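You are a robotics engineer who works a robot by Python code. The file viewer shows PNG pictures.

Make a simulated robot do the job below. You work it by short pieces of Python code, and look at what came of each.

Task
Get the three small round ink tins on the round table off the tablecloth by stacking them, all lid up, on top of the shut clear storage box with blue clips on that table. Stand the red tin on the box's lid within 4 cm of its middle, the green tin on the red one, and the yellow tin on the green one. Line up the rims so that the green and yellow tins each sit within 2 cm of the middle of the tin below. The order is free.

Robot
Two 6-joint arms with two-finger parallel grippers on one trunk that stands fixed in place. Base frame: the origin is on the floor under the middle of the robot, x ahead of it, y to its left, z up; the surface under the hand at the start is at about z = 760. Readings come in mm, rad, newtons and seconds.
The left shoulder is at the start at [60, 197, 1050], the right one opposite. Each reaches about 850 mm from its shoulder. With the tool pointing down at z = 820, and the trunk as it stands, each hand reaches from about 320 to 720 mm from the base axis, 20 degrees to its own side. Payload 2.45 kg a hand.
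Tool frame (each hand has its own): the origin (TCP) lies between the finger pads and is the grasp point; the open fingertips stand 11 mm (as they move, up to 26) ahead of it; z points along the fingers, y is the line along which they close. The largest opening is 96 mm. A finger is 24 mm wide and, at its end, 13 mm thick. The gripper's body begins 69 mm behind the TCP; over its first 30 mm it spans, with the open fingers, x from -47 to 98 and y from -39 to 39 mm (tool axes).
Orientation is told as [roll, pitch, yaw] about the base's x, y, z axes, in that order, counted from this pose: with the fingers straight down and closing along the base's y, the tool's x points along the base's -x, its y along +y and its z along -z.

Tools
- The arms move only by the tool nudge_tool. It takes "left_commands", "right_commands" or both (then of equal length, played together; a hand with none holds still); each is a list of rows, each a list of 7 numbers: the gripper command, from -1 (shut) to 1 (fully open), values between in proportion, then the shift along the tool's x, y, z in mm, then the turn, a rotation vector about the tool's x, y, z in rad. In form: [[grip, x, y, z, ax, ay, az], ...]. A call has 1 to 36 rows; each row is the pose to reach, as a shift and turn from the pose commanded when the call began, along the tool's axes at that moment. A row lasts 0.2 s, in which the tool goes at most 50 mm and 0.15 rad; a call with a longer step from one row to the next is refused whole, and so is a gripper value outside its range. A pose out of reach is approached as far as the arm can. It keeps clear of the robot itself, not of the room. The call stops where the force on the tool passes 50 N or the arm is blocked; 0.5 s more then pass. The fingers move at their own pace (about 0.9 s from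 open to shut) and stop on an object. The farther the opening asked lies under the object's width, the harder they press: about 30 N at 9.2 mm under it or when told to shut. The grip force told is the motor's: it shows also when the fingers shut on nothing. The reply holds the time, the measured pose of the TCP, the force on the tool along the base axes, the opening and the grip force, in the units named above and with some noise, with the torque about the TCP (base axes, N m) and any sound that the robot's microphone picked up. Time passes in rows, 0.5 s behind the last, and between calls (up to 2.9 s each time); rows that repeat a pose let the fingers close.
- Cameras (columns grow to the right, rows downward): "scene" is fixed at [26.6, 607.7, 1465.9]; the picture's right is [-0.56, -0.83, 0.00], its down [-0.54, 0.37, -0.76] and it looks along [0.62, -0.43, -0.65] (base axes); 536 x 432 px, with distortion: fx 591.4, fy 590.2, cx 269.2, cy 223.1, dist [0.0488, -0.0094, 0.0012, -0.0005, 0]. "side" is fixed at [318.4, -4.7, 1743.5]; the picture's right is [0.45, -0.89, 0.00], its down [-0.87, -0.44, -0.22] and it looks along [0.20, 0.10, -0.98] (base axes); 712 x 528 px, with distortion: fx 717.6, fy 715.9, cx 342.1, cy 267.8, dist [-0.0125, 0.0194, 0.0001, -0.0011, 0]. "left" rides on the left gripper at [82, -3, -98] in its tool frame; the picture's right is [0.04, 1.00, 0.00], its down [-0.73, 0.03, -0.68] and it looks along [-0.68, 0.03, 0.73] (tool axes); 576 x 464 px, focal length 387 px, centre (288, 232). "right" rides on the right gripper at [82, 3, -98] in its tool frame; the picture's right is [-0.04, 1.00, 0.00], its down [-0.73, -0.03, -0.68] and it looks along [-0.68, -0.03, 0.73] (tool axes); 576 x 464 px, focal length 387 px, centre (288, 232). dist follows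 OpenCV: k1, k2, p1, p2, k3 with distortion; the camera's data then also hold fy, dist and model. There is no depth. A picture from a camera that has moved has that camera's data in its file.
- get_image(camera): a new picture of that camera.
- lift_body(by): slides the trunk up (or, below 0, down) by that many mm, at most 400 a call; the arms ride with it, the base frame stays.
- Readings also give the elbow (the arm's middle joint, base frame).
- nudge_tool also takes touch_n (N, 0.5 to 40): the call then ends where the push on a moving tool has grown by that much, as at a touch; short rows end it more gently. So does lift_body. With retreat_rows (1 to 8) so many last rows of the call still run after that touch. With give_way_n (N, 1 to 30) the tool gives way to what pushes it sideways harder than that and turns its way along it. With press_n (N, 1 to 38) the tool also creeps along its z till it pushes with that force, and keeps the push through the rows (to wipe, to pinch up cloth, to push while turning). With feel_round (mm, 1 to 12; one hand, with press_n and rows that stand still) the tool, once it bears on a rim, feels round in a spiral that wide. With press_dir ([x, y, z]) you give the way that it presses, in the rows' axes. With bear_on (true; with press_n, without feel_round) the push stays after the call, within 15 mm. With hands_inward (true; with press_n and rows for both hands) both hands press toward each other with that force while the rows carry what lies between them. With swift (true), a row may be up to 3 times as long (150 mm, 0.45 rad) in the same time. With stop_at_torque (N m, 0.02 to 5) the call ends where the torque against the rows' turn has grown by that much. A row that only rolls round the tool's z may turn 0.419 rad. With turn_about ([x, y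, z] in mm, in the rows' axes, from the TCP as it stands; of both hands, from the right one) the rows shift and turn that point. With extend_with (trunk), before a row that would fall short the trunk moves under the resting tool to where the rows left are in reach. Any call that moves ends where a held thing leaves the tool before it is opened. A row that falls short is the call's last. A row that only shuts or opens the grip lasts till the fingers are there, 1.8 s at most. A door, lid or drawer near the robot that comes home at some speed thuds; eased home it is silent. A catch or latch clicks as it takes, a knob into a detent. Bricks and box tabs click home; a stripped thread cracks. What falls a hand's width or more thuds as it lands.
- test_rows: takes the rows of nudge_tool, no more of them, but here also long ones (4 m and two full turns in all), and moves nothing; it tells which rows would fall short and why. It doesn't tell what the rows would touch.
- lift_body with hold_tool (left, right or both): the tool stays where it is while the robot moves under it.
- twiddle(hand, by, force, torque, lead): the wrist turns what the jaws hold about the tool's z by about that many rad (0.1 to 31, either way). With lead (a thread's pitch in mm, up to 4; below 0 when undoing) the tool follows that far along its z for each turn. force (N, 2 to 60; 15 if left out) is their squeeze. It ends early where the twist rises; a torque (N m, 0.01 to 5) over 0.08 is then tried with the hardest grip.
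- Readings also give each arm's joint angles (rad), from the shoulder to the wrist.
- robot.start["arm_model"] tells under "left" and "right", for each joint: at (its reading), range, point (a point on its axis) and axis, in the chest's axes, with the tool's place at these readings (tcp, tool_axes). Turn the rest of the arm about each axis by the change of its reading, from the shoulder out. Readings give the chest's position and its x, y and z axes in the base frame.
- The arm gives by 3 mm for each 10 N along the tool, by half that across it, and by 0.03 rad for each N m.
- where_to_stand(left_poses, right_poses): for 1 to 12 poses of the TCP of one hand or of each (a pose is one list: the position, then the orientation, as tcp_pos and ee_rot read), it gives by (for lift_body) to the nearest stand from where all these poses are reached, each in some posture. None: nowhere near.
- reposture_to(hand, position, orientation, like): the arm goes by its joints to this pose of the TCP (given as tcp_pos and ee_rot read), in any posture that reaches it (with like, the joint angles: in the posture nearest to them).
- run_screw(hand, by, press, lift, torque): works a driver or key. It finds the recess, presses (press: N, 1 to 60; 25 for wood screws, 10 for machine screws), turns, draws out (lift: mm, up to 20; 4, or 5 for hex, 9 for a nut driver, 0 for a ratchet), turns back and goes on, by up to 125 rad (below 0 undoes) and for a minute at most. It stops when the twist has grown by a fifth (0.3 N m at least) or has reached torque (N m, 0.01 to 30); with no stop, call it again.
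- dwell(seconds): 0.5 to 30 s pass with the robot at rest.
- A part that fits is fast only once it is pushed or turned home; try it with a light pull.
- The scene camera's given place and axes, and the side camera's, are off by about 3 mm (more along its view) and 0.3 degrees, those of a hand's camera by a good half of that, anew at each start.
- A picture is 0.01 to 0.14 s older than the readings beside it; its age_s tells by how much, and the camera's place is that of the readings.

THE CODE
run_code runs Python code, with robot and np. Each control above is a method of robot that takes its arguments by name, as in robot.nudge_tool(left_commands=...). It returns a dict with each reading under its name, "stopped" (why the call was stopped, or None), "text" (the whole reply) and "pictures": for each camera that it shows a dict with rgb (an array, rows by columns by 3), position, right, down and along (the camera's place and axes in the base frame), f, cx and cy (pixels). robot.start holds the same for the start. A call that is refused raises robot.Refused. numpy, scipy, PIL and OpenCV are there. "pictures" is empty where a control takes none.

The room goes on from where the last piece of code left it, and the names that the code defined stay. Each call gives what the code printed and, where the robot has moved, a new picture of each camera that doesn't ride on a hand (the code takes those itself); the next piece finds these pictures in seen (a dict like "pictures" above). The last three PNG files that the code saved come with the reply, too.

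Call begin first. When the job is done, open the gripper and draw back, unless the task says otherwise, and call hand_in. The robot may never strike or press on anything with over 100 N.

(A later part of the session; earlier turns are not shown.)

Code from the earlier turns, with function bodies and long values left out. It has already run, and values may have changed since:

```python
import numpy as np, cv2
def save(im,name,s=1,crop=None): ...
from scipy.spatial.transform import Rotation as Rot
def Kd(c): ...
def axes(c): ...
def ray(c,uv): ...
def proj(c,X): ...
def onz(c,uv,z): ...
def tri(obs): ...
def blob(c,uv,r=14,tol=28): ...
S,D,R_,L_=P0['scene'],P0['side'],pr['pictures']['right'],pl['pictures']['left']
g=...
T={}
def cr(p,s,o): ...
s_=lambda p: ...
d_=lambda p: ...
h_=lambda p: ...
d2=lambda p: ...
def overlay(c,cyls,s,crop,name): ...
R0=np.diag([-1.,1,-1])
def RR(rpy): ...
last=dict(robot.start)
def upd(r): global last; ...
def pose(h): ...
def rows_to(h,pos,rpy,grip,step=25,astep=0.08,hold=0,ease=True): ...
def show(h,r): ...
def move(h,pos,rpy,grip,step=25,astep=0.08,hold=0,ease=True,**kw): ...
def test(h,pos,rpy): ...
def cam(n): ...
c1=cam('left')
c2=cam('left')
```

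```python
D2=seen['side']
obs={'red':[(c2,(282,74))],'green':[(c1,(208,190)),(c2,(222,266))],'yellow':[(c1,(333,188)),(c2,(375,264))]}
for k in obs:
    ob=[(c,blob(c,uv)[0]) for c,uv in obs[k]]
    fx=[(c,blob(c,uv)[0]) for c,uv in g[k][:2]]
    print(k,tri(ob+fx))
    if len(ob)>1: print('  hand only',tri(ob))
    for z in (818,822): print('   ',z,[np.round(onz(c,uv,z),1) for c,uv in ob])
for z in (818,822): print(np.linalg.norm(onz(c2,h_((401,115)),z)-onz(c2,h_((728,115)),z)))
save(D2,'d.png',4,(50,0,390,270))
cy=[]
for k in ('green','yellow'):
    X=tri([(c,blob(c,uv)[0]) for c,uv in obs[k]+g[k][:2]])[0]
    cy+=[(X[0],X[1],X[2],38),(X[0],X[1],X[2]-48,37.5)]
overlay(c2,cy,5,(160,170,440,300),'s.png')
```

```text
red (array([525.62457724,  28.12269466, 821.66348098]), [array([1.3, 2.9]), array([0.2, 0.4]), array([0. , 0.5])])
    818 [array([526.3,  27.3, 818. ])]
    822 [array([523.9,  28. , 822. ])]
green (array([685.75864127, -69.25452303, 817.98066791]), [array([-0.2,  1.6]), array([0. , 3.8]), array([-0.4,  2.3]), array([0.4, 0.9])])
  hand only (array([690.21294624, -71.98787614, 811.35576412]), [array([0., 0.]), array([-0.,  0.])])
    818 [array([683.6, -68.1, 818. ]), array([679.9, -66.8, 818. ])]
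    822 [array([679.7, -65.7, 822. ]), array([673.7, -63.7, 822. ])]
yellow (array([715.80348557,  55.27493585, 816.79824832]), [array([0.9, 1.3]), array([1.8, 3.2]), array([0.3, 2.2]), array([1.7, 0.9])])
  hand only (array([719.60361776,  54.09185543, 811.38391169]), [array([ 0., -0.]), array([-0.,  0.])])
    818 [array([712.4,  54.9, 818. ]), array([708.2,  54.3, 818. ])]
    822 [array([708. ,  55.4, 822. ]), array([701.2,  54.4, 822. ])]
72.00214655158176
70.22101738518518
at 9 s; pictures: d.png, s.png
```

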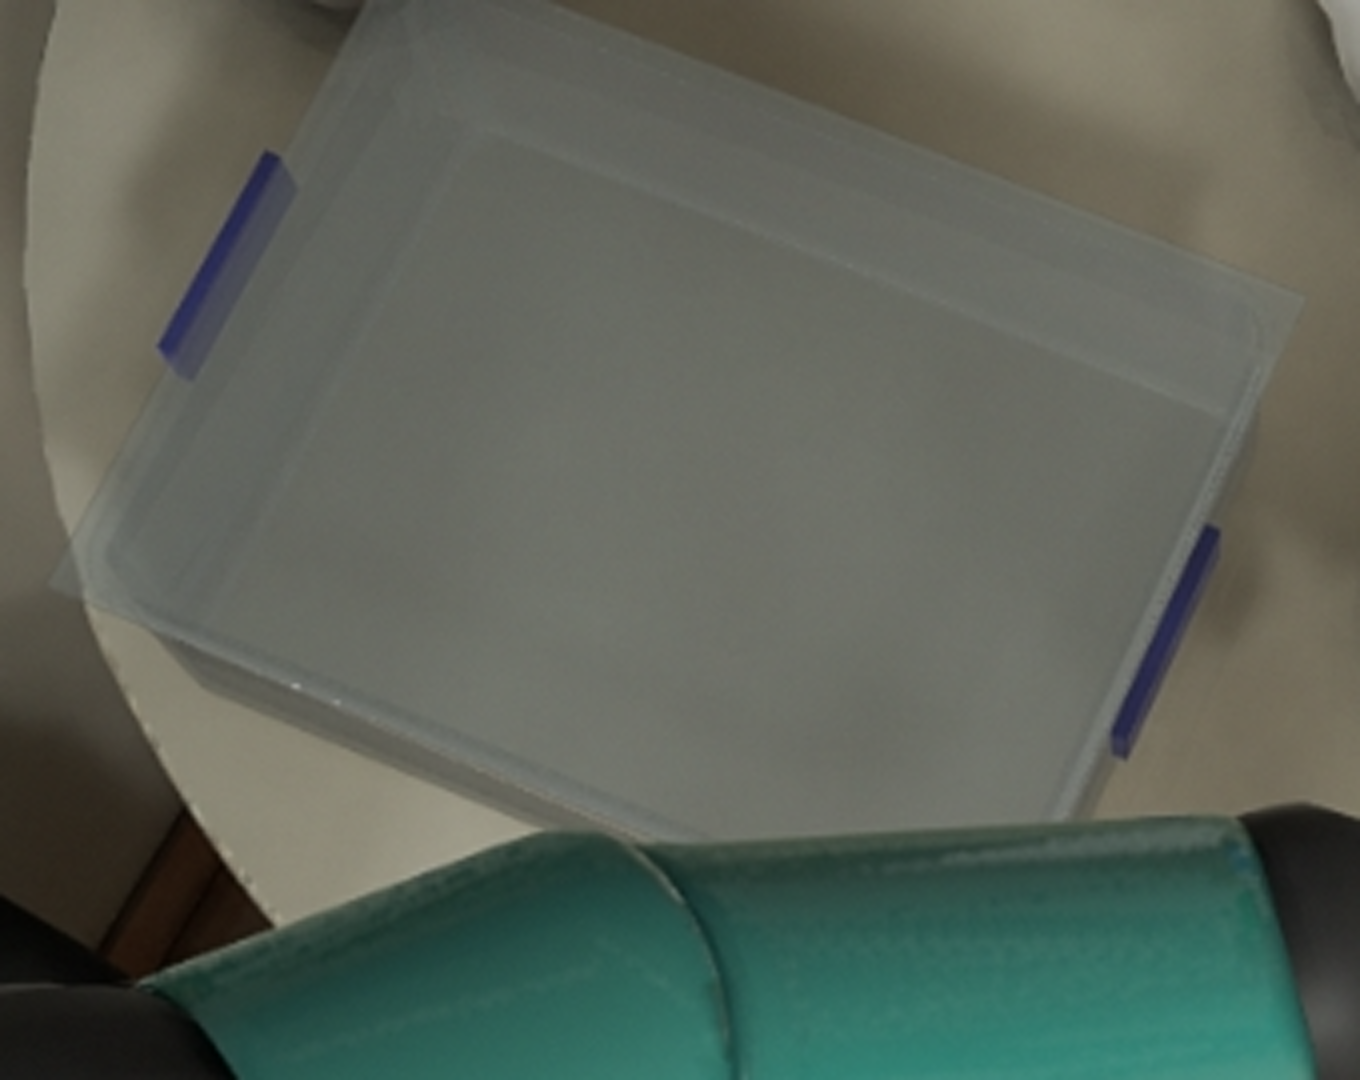

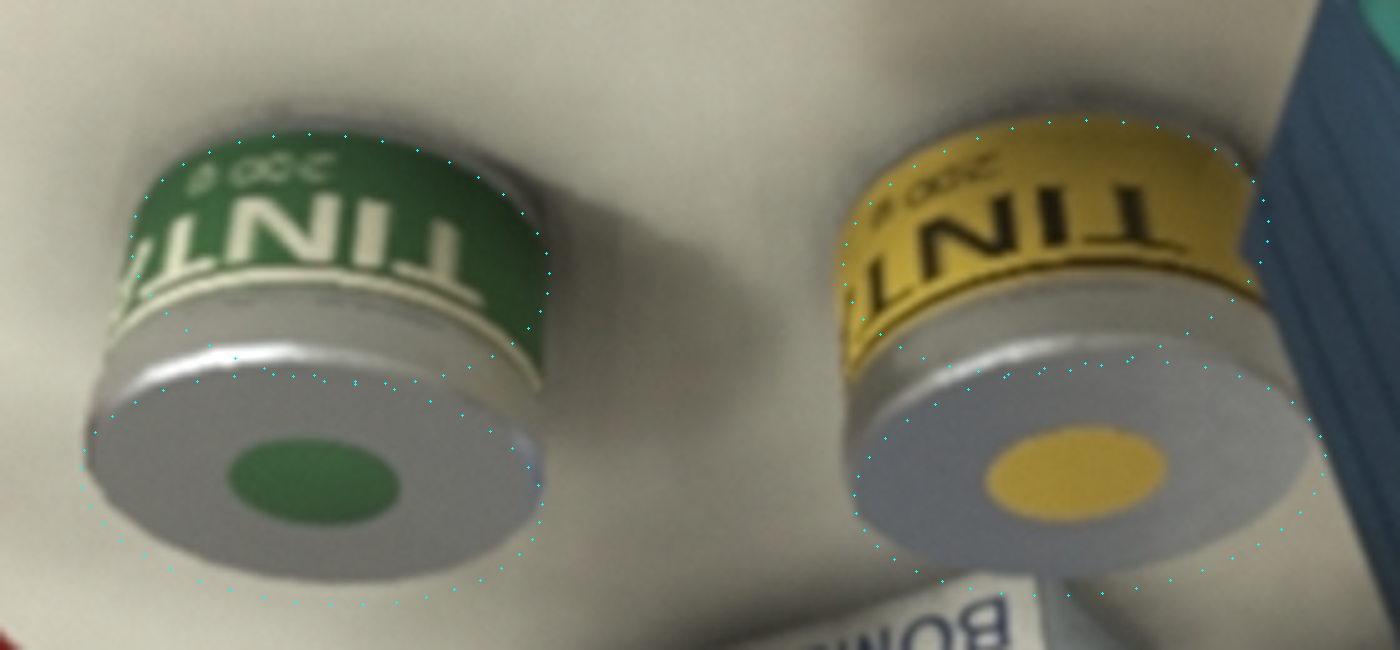

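```python
move('left',(470,45,900),(0,-0.2,-0.3),1,hold=2)
c3=cam('left')
move('left',(522,29,855),(0,-0.2,-0.3),1,hold=2)
c4=cam('left'); save(c3,'l1.png',2); save(c4,'l2.png',2)
X0=np.array([529,27,813.])
ob=[(c,blob(c,proj(c,X0)[0])[0]) for c in (c2,c3,c4)]
Xr,e=tri(ob); print(Xr,e)
for k,X0 in (('green',(690,-72,811.4)),('yellow',(719.6,54,811.4))):
    print(k,tri([(c,blob(c,proj(c,X0)[0])[0]) for c in (c1,c2,c3,c4)]))
```

```text
left t 10.5 pos [467.8, 45.2, 898.4] rot [0.001, -0.199, -0.302] F [0.9, 0.0, -0.4] T [0.03, -0.03, 0.02] w 96.0 ff 0.1 stopped None
left t 12.0 pos [521.6, 27.5, 855.6] rot [0.002, -0.197, -0.305] F [-0.4, 1.0, 0.8] T [0.01, 0.0, -0.02] w 96.0 ff 0.0 stopped None
[513.86794133  26.77053878 823.18395474] [array([ -9.4, -18.6]), array([-4.2, -2.7]), array([17.7, 25.3])]
green (array([695.6180423 , -75.28064476, 806.46794661]), [array([-0.1,  0.4]), array([-0.5, -1.3]), array([1.3, 0.5]), array([-1. ,  0.3])])
yellow (array([723.68870341,  54.00361181, 807.73121512]), [array([ 0.4, -0. ]), array([-0.3, -1.3]), array([1.3, 0.6]), array([-1.8,  0.7])])
at 12 s; pictures: scene, side, l1.png, l2.png
```

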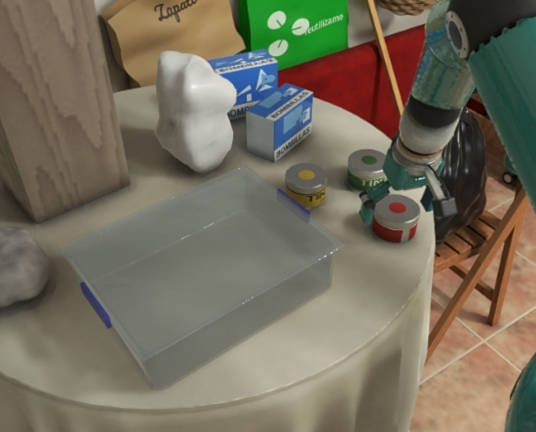

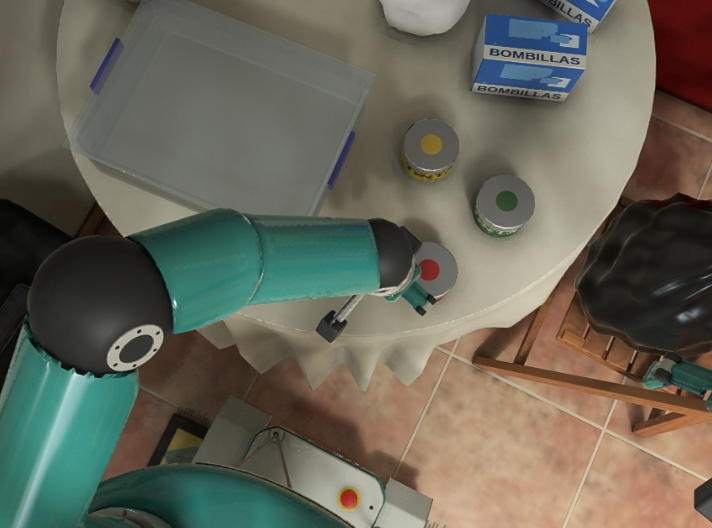

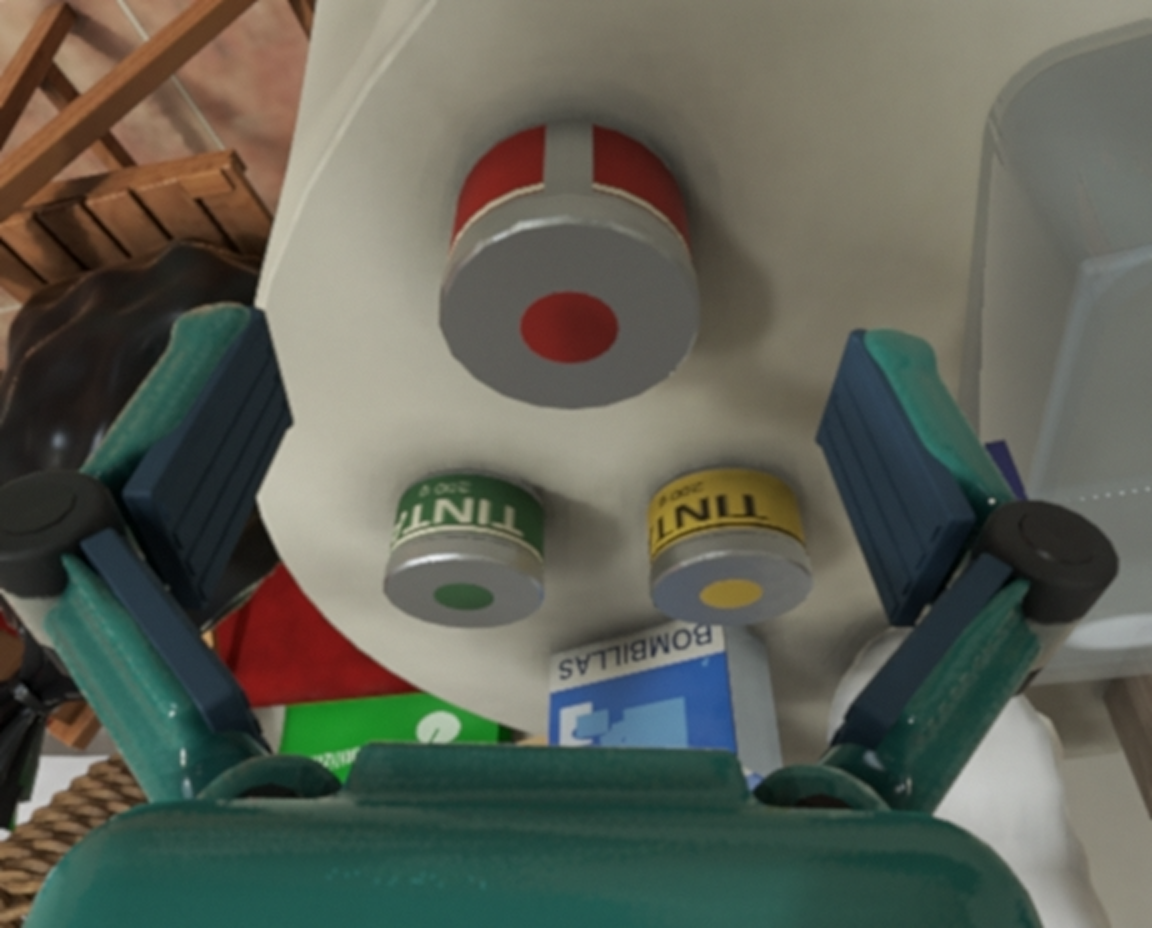

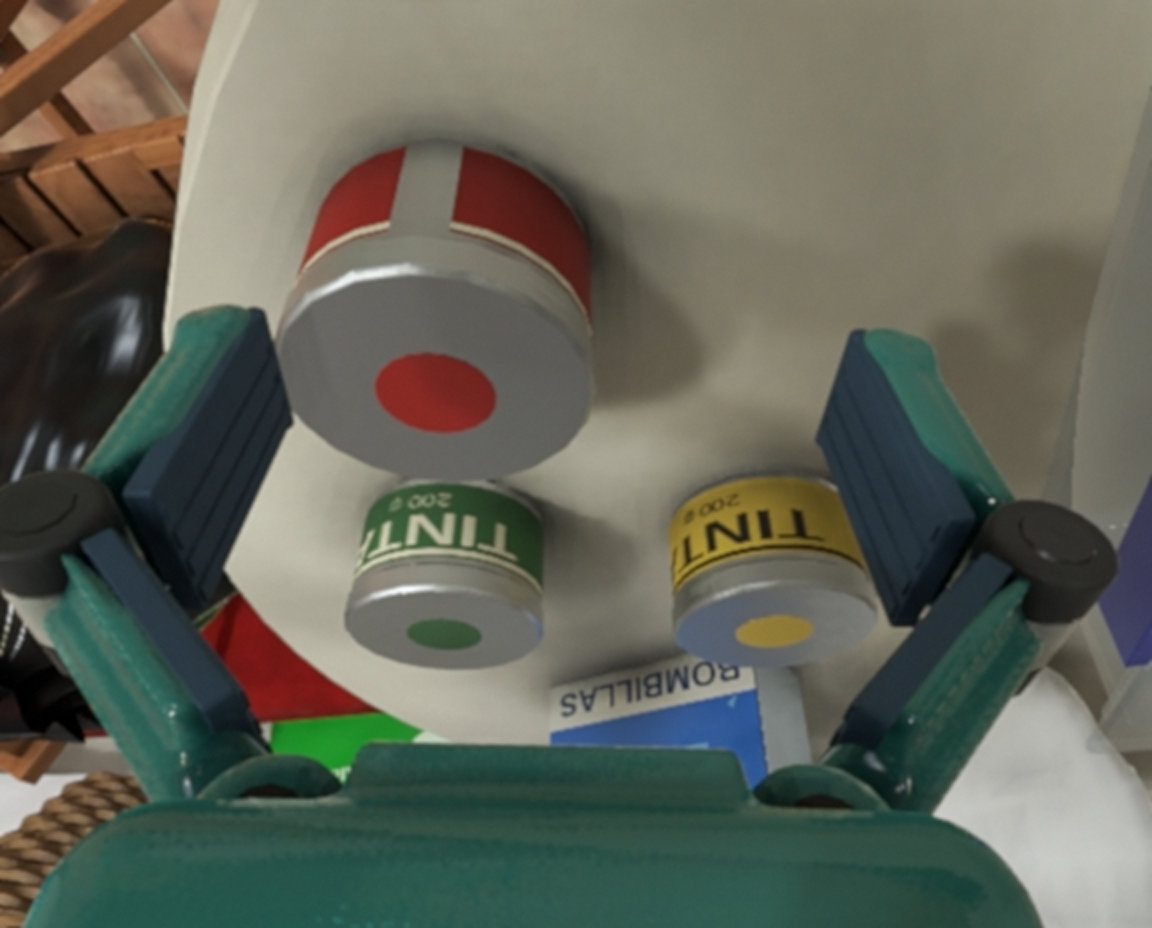

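```python
print(last['text'])
r=upd(robot.dwell(seconds=2)); show('left',r)
c5=cam('left'); S5=cam('scene'); D5=cam('side')
print(blob(c4,(218,196)),blob(c5,(218,196)))
print(blob(seen['scene'],(398,208)),blob(S5,(398,208)))
print('old red',tri([(c,blob(c,proj(c,(529,27,813.))[0])[0]) for c in (c2,c3)]))
for z in (806,809,812): print(z,onz(c5,blob(c5,(218,196))[0],z), np.linalg.norm(onz(c5,h_((279,350)),z)-onz(c5,h_((596,378)),z)))
print(onz(S5,blob(S5,(398,208))[0],822.5))
for k in ('green','yellow'): print(k,blob(D,g[k][1][1])[0],blob(D5,g[k][1][1])[0])
save(c5,'l1.png',2); save(S5,'s.png',5,(275,100,475,275))
```

```text
time: 12.0
left_tcp_pos: [521.6, 27.5, 855.6]
left_ee_rot: [0.002, -0.197, -0.305]
left_contact_force: [-0.4, 1.0, 0.8]
left_mean force: [0.04, -0.28, -0.23]
left_torque: [0.01, 0.0, -0.02]
left_width: 96.0
left_finger_force: 0.0
left_joint angles: [-0.354, 0.846, 0.0, 1.782, -0.703, 0.539, 0.632]
left_elbow: [316.7, 174.6, 1264.7]
right_tcp_pos: [487.5, -299.8, 1068.2]
right_ee_rot: [0.002, 0.003, -0.151]
right_contact_force: [-0.5, -0.5, 0.3]
right_mean force: [-0.07, -0.35, -0.51]
right_torque: [0.0, 0.03, -0.01]
right_width: 96.1
right_finger_force: 0.2
right_joint angles: [0.04, 0.328, 0.0, 1.536, -0.363, 1.279, 0.218]
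right_elbow: [197.9, -304.7, 1333.9]
left joints allow a turn about the tool's z of: [3.665, -2.269]
trunk travel left (down, up): [-525.0, 65.0]
chest position: [4.3, 0.0, 1054.7]
chest axes: [[1.0, 0.0, -0.0034], [0.0, 1.0, 0.0], [0.0034, 0.0, 1.0]]
left t 14.0 pos [521.7, 27.5, 855.7] rot [0.005, -0.197, -0.305] F [-0.5, 0.1, -1.0] T [0.02, -0.02, 0.0] w 96.0 ff 0.1 stopped None
(array([216.95245726, 196.19764957]), 1872) (array([216.6       , 195.62727273]), 1870)
(array([397.11409396, 207.17449664]), 149) (array([397.21917808, 207.10958904]), 146)
old red (array([534.95911358,  23.72739497, 803.33292113]), [array([-1.5,  0. ]), array([ 1.2, -0. ])])
806 [558.07423966 -18.69464666 806.        ] 75.57688425694455
809 [554.98865955 -16.9898024  809.        ] 73.8165531018915
812 [551.90307943 -15.28495815 812.        ] 72.05622194683846
[552.02478303 -15.3464814  822.5       ]
green [506.29476584 200.79614325] [506.18559557 200.97506925]
yellow [430.9260355  143.82248521] [430.87941176 143.78235294]
at 14 s; pictures: scene, side, l1.png, s.png
```

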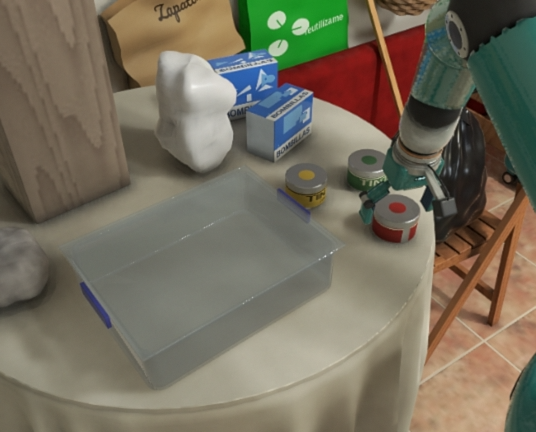

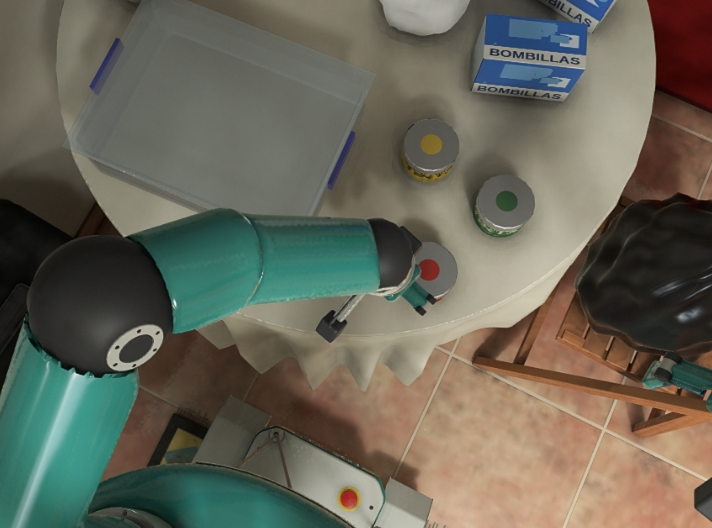

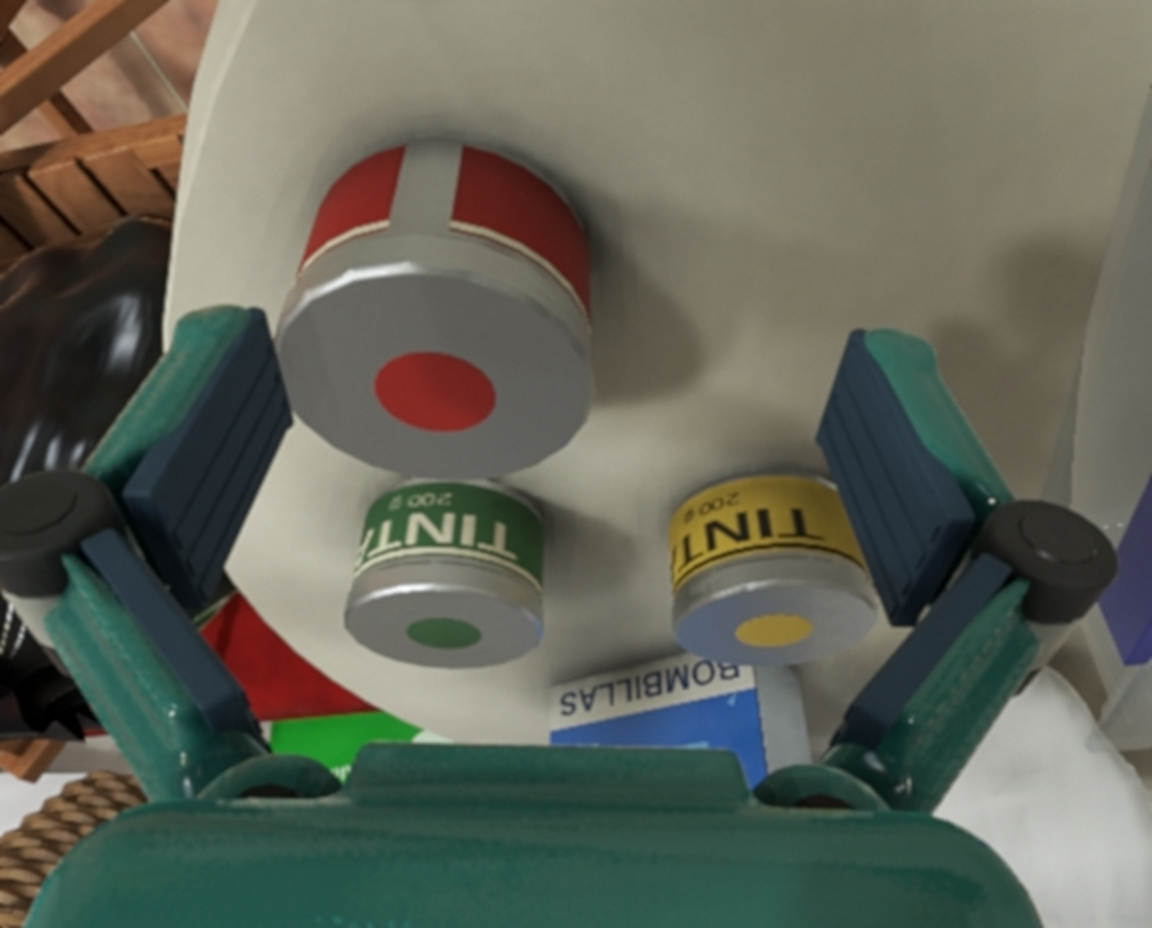

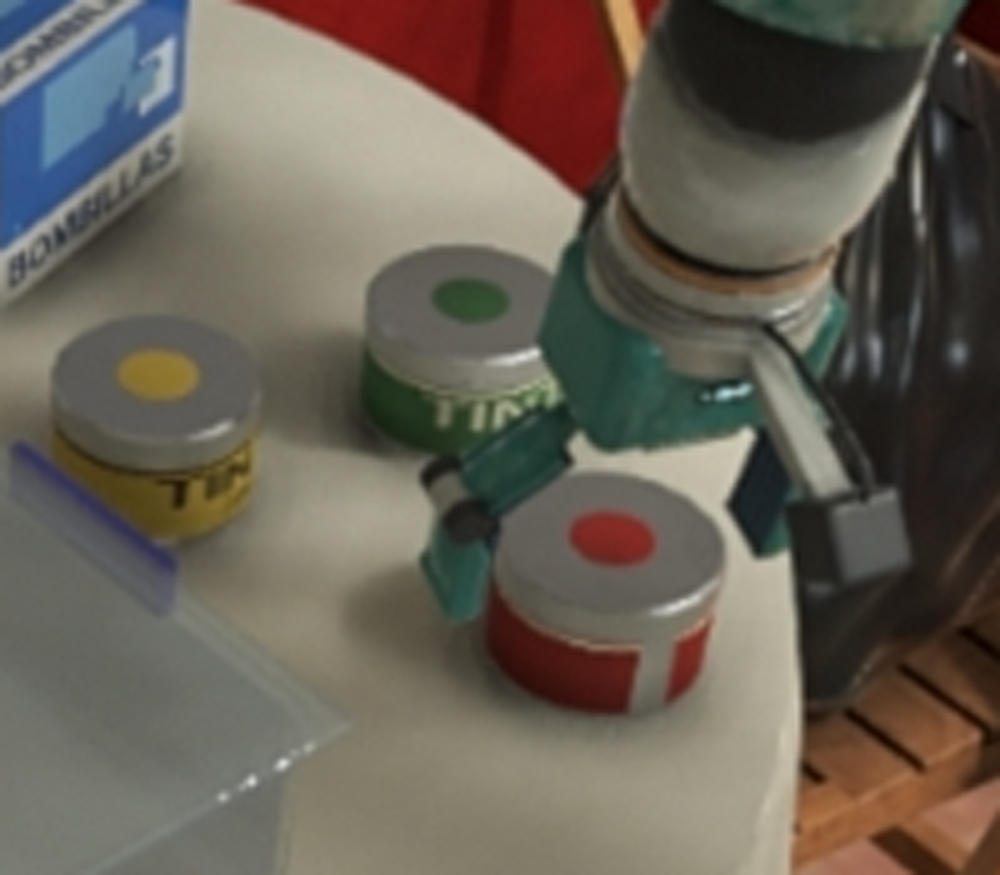

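```python
RP=(0,-0.2,-0.4)
print(test('left',(558,-18,790),RP))
move('left',(556,-18,860),RP,1,step=15,hold=2)
c6=cam('left'); save(c6,'l1.png',2)
X0=np.array([558,-18.5,806.])
ob=[(c,blob(c,proj(c,X0)[0])[0]) for c in (c4,c5,c6)]
Xr,e=tri(ob); print(Xr,e, onz(c6,ob[-1][1],806))
```

```text
every row is in reach
left t 15.7 pos [557.6, -18.0, 861.7] rot [-0.003, -0.205, -0.394] F [-0.3, -0.4, -0.1] T [0.06, 0.0, -0.04] w 96.0 ff 0.0 stopped None
[556.75289478 -17.79212237 807.4830026 ] [array([ 0.1, -0. ]), array([0.2, 0.3]), array([-0.5, -0.2])] [557.96772385 -18.05837997 806.        ]
at 16 s; pictures: scene, side, l1.png
```

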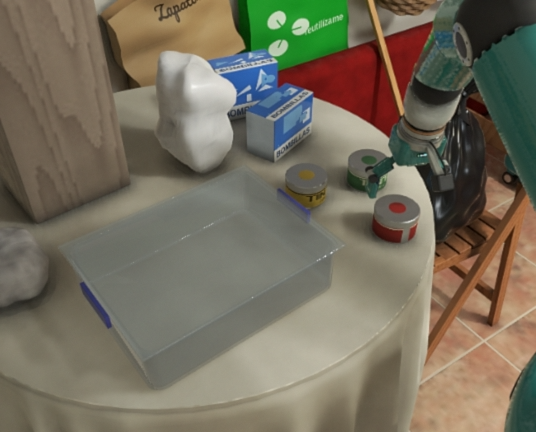

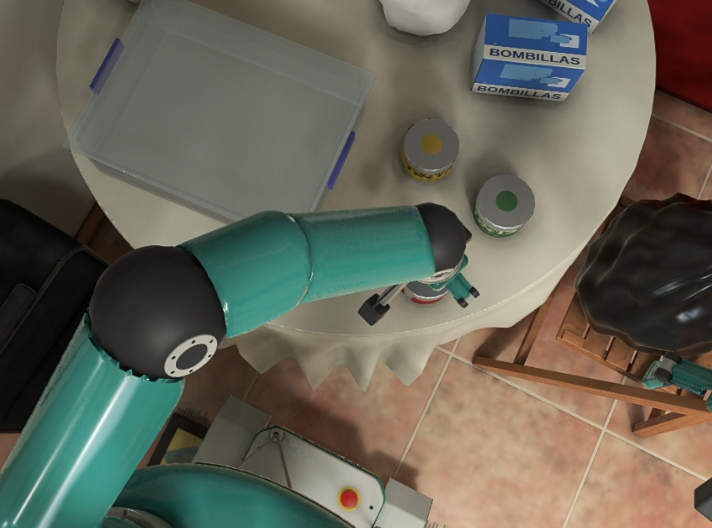

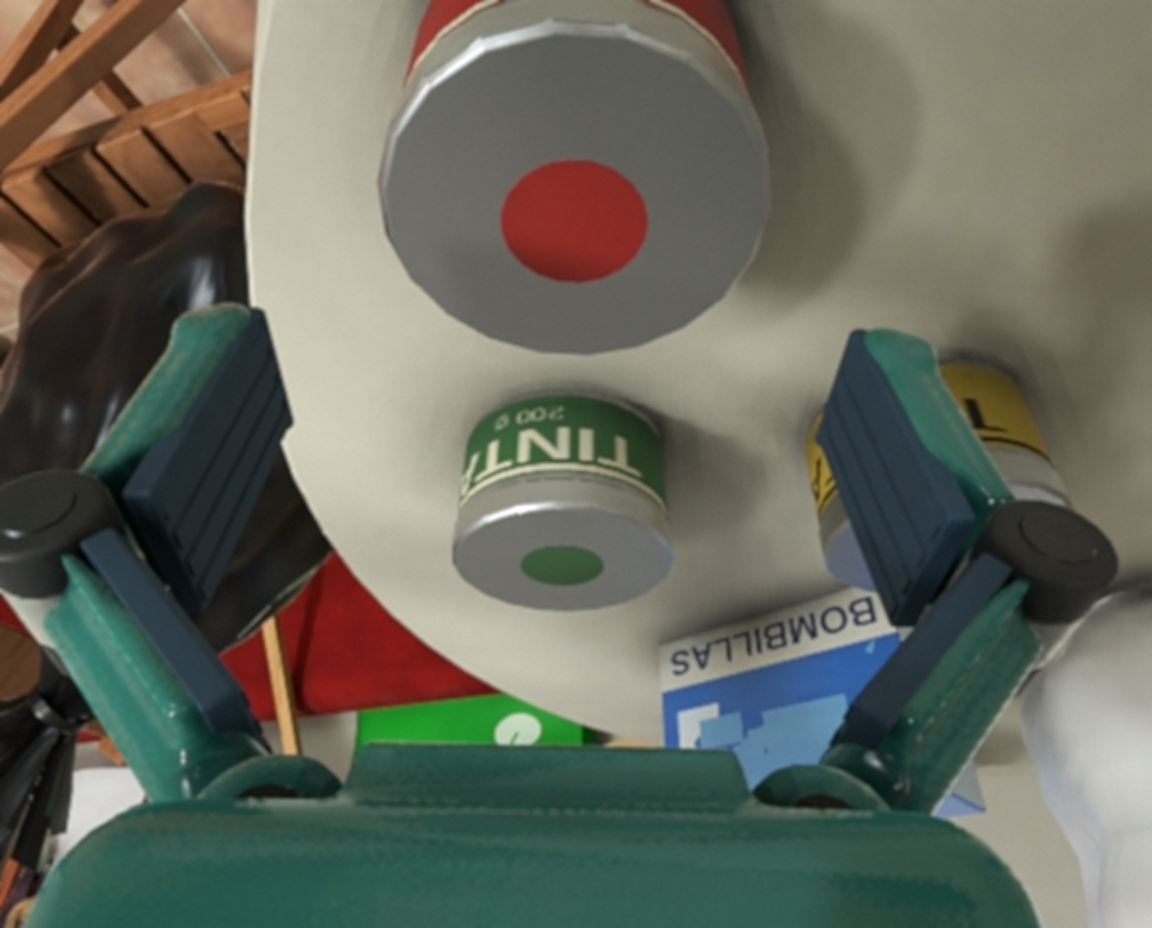

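```python
move('left',(557,-18,789),None,1,step=8,ease=False,hold=2,touch_n=5)
c7=cam('left'); save(c7,'l1.png',2)
b=blob(c7,proj(c7,Xr)[0])[0]; print(onz(c7,b,807), tri([(c6,ob[-1][1]),(c7,b)]))
```

```text
left t 19.2 pos [556.6, -18.1, 788.7] rot [-0.003, -0.205, -0.394] F [0.2, 0.0, -0.5] T [0.02, 0.0, 0.0] w 96.0 ff 0.1 stopped None
[559.34128403 -18.87681253 807.        ] (array([555.48198834, -17.23336286, 809.48340218]), [array([-0.3, -0. ]), array([0.5, 0. ])])
at 19 s; pictures: scene, side, l1.png
```

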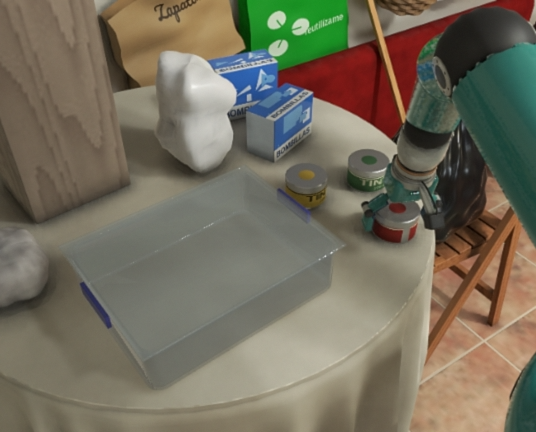

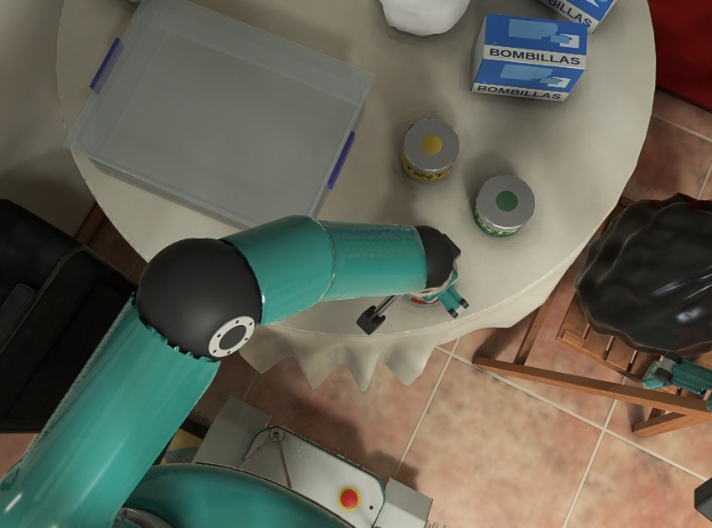

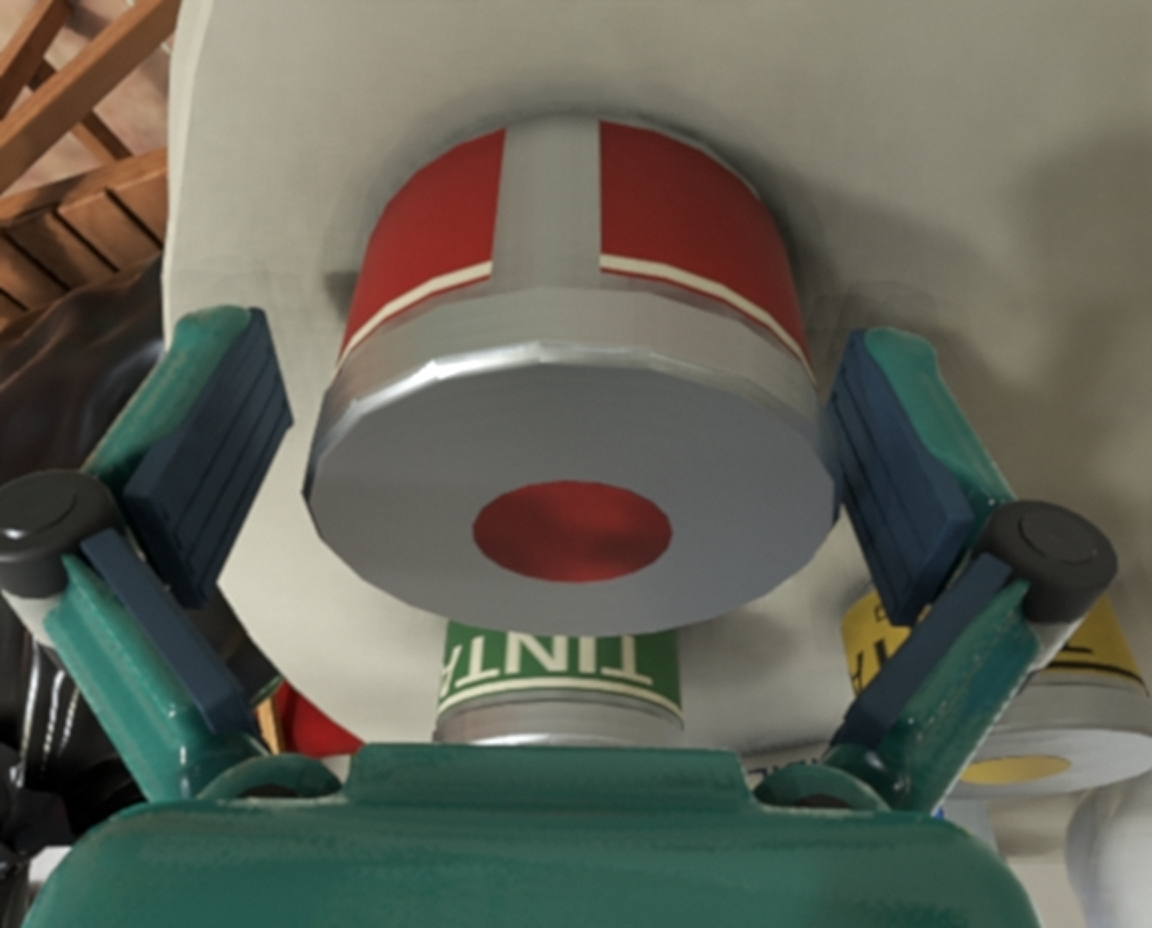

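```python
def rel(h,rows,**kw):
    r=upd(robot.nudge_tool(**{h+'_commands':[[float(x) for x in q] for q in rows]},**kw)); show(h,r); return r
G=lambda w: w/48.-1
rel('left',[[1,0,2.5,0,0,0,0]]*2)
rel('left',[[G(w),0,0,0,0,0,0] for w in (88,82,77,72,66,66,66)])
c8=cam('left'); save(c8,'l1.png',2)
p,_=pose('left'); zg_red=p[2]
r=move('left',p+[0,0,30],None,G(66),step=8,hold=3)
print(r['left_mean force'])
c9=cam('left'); save(c9,'l2.png',2)
```

```text
left t 19.9 pos [555.9, -13.7, 788.8] rot [-0.001, -0.206, -0.394] F [0.2, -0.3, -0.6] T [0.03, -0.01, 0.0] w 96.0 ff 0.1 stopped None
left t 22.5 pos [555.9, -13.5, 788.8] rot [-0.005, -0.202, -0.394] F [0.0, -0.5, 1.0] T [0.01, -0.06, -0.02] w 76.7 ff 28.3 stopped None
left t 24.4 pos [557.5, -15.8, 818.3] rot [-0.004, -0.198, -0.395] F [0.1, 0.4, -2.9] T [-0.03, -0.04, -0.03] w 76.7 ff 28.7 stopped None
[-0.09, 0.34, -2.44]
at 24 s; pictures: scene, side, l1.png, l2.png
```

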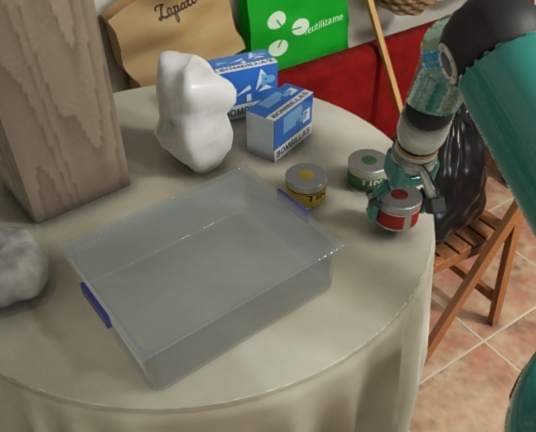

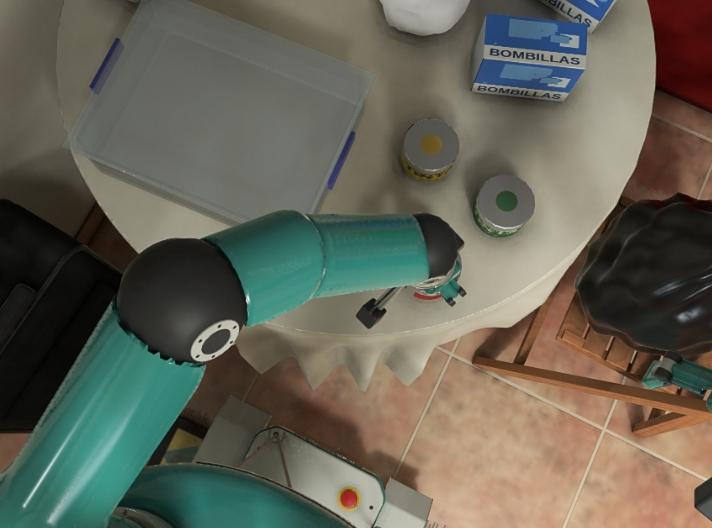

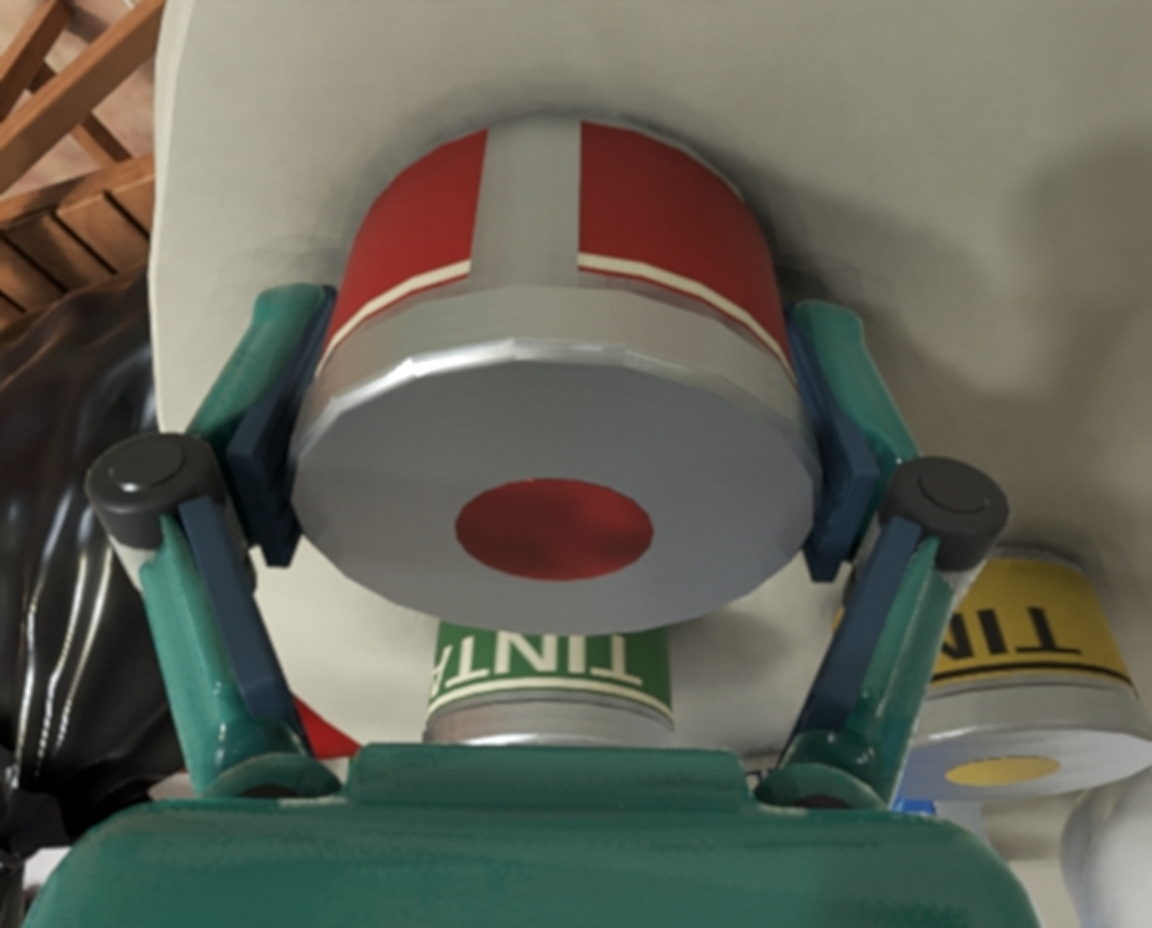

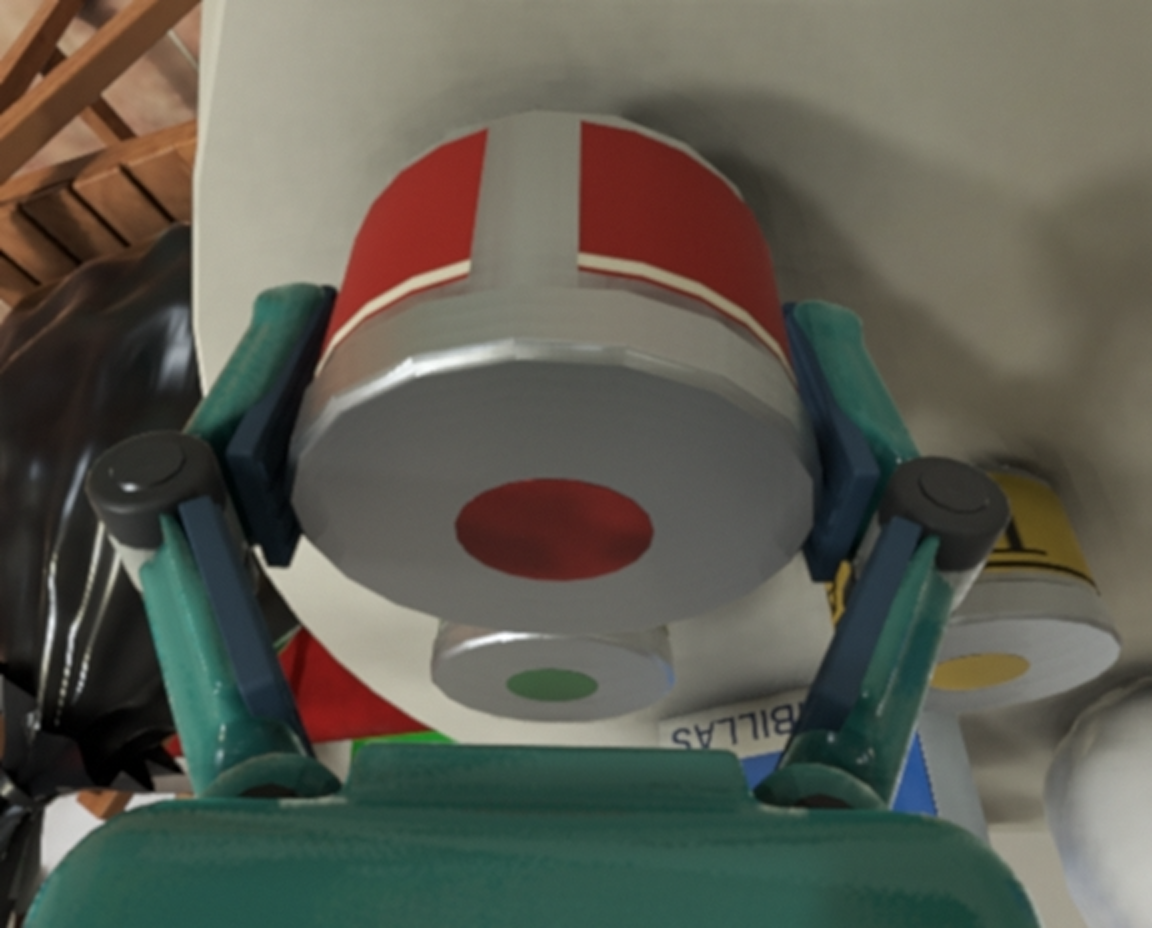

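```python
print(test('left',(626,322,950),(0,-0.2,0.06)))
move('left',(550,-10,950),(0,-0.2,-0.4),G(66),step=25)
move('left',(450,300,1020),(0,-0.2,0.06),G(66),step=25,hold=2)
c10=cam('left'); save(c10,'l1.png',2)
move('left',(560,318,1020),(0,-0.2,0.06),G(66),step=25,hold=2)
c11=cam('left'); save(c11,'l2.png',2)
```

```text
every row is in reach
left t 26.5 pos [549.5, -8.9, 948.9] rot [0.003, -0.203, -0.396] F [-0.3, -0.7, -2.5] T [-0.01, 0.03, -0.04] w 76.7 ff 29.2 stopped None
left t 31.1 pos [451.6, 301.2, 1019.2] rot [-0.004, -0.199, 0.058] F [-0.8, -0.6, -2.6] T [-0.03, 0.0, 0.01] w 76.7 ff 28.0 stopped None
left t 32.9 pos [560.3, 317.4, 1020.5] rot [0.001, -0.201, 0.055] F [-0.7, -0.4, -2.6] T [-0.01, -0.02, 0.06] w 76.7 ff 28.9 stopped None
at 33 s; pictures: scene, side, l1.png, l2.png
```

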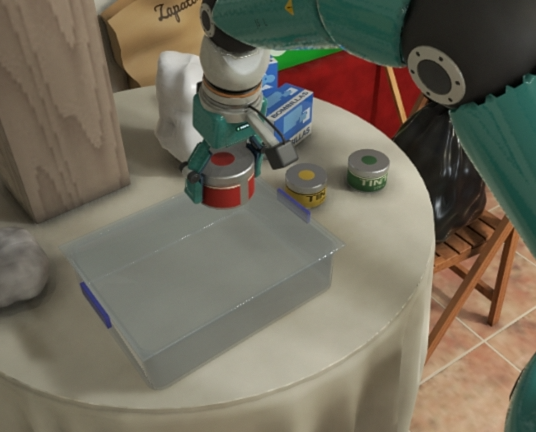

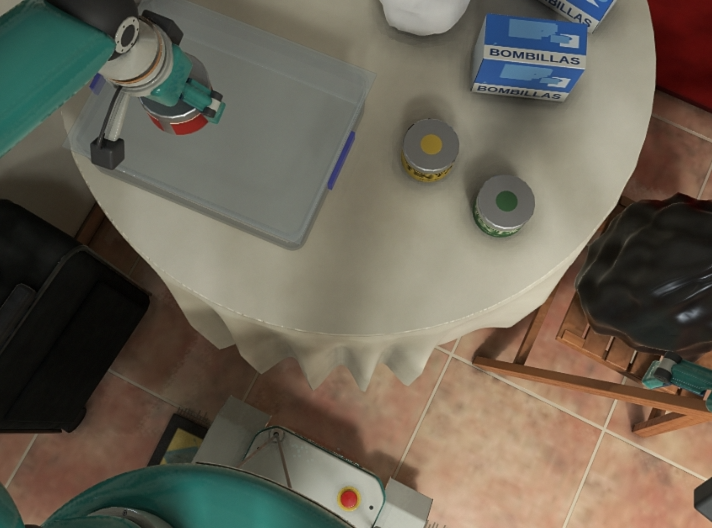

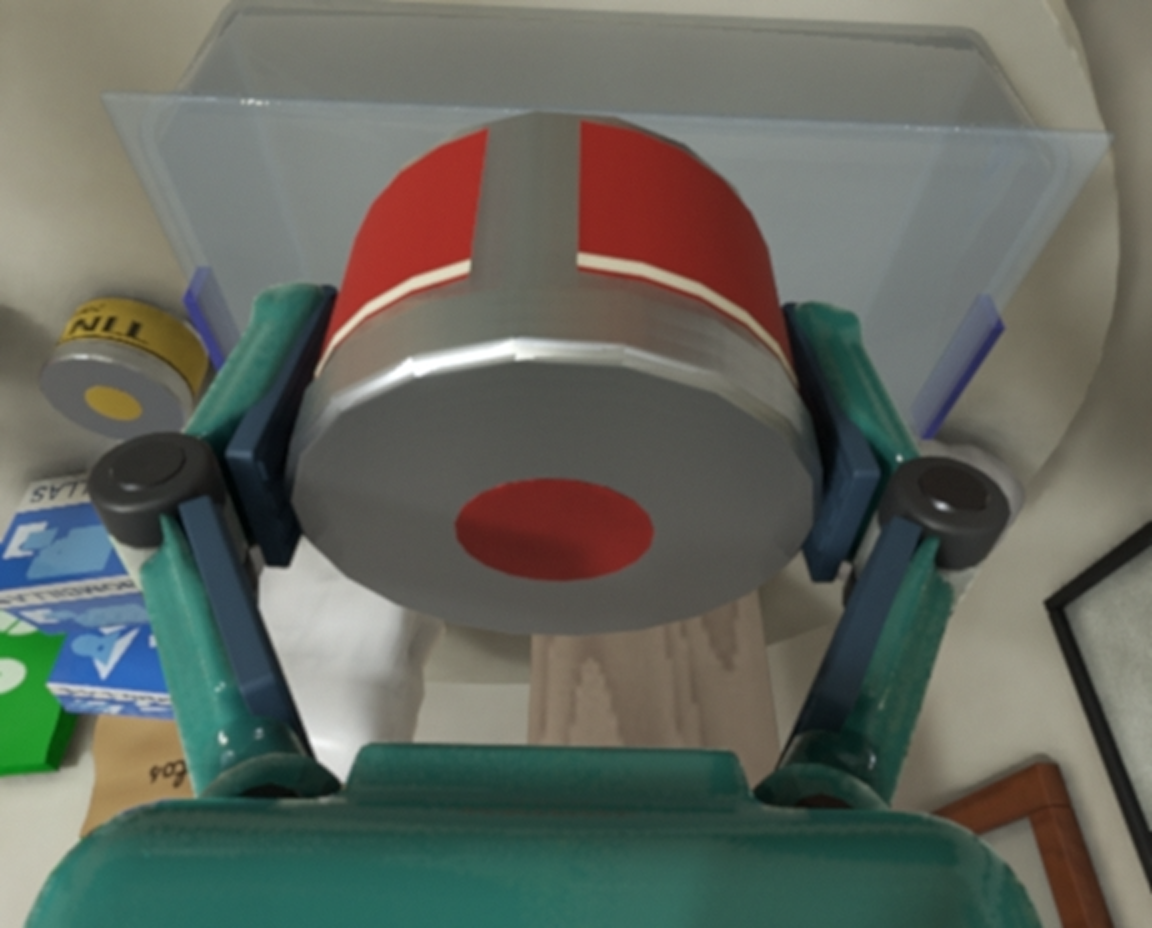

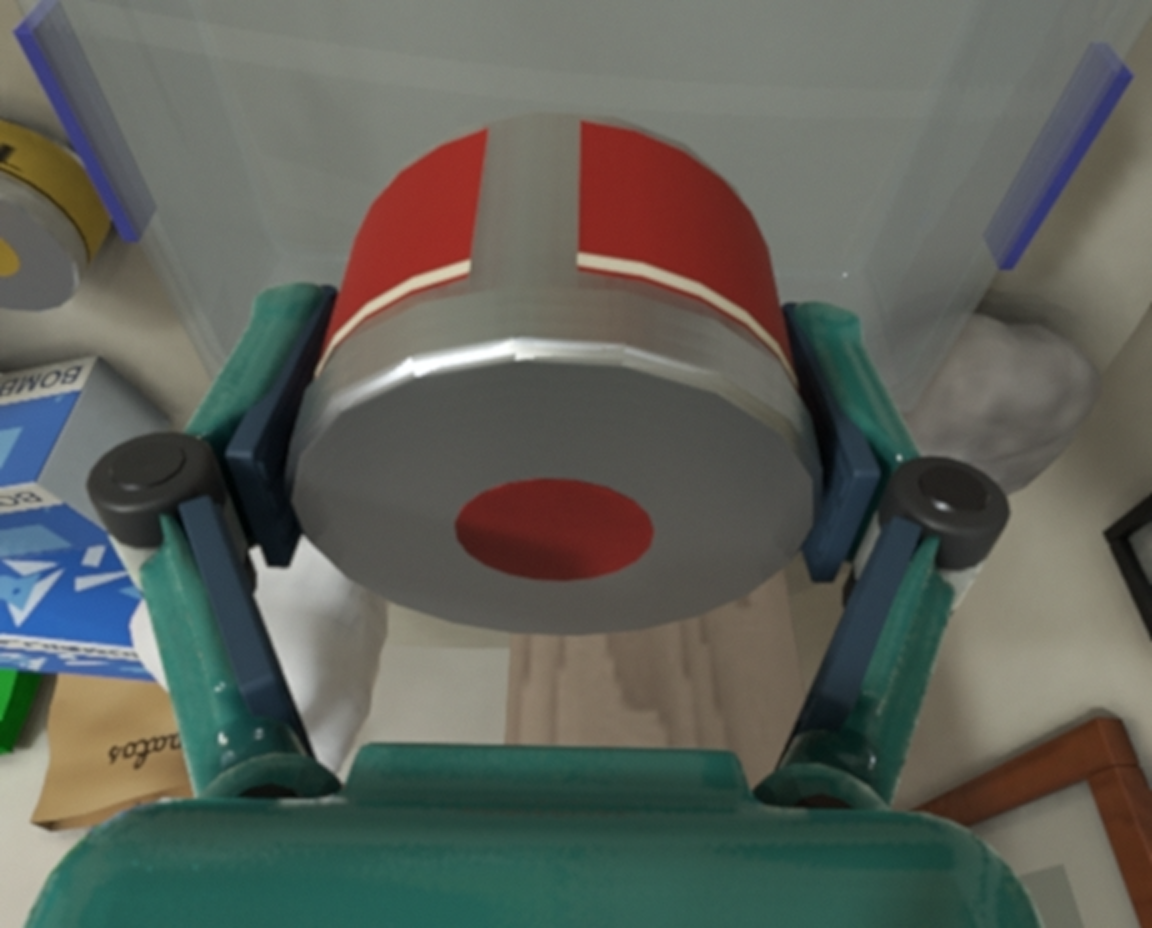

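```python
a,e=tri([(c10,h_((183,298))),(c11,h_((15,33))),(L_,h_((331,132)))]);print(a,e)
b,e=tri([(c10,h_((1005,326))),(c11,h_((1132,76)))]);print(b,e)
zl=(a[2]+b[2])/2
for z in (840,846,852):
    cl=[onz(c11,h_(p),z) for p in [(15,33),(124,241),(1132,76),(1012,268)]]
    co=[onz(c10,h_((103,94)),z),onz(c10,h_((1112,134)),z),onz(L_,h_((413,445)),z),onz(L_,h_((1040,437)),z)]
    print(z,np.mean(cl,0),np.mean(co,0),np.round(co))
```

```text
[594.10256334 144.53980952 851.79549082] [array([ 0.1, -0.2]), array([-0.7, -0.5]), array([0.4, 0.5])]
[574.19739548 500.5738011  850.21838409] [array([-0.4, -0.2]), array([0.5, 0.1])]
840 [630.91913269 324.76081945 840.        ] [631.24550422 326.28116697 840.        ] [[511. 139. 840.]
 [490. 497. 840.]
 [772. 157. 840.]
 [752. 512. 840.]]
846 [627.02363366 324.38485271 846.        ] [626.97210483 325.14524299 846.        ] [[508. 143. 846.]
 [487. 492. 846.]
 [767. 158. 846.]
 [747. 508. 846.]]
852 [623.12813463 324.00888596 852.        ] [622.69870545 324.00931901 852.        ] [[504. 146. 852.]
 [483. 487. 852.]
 [762. 160. 852.]
 [742. 503. 852.]]
at 33 s; pictures: none, as the robot has not moved
```

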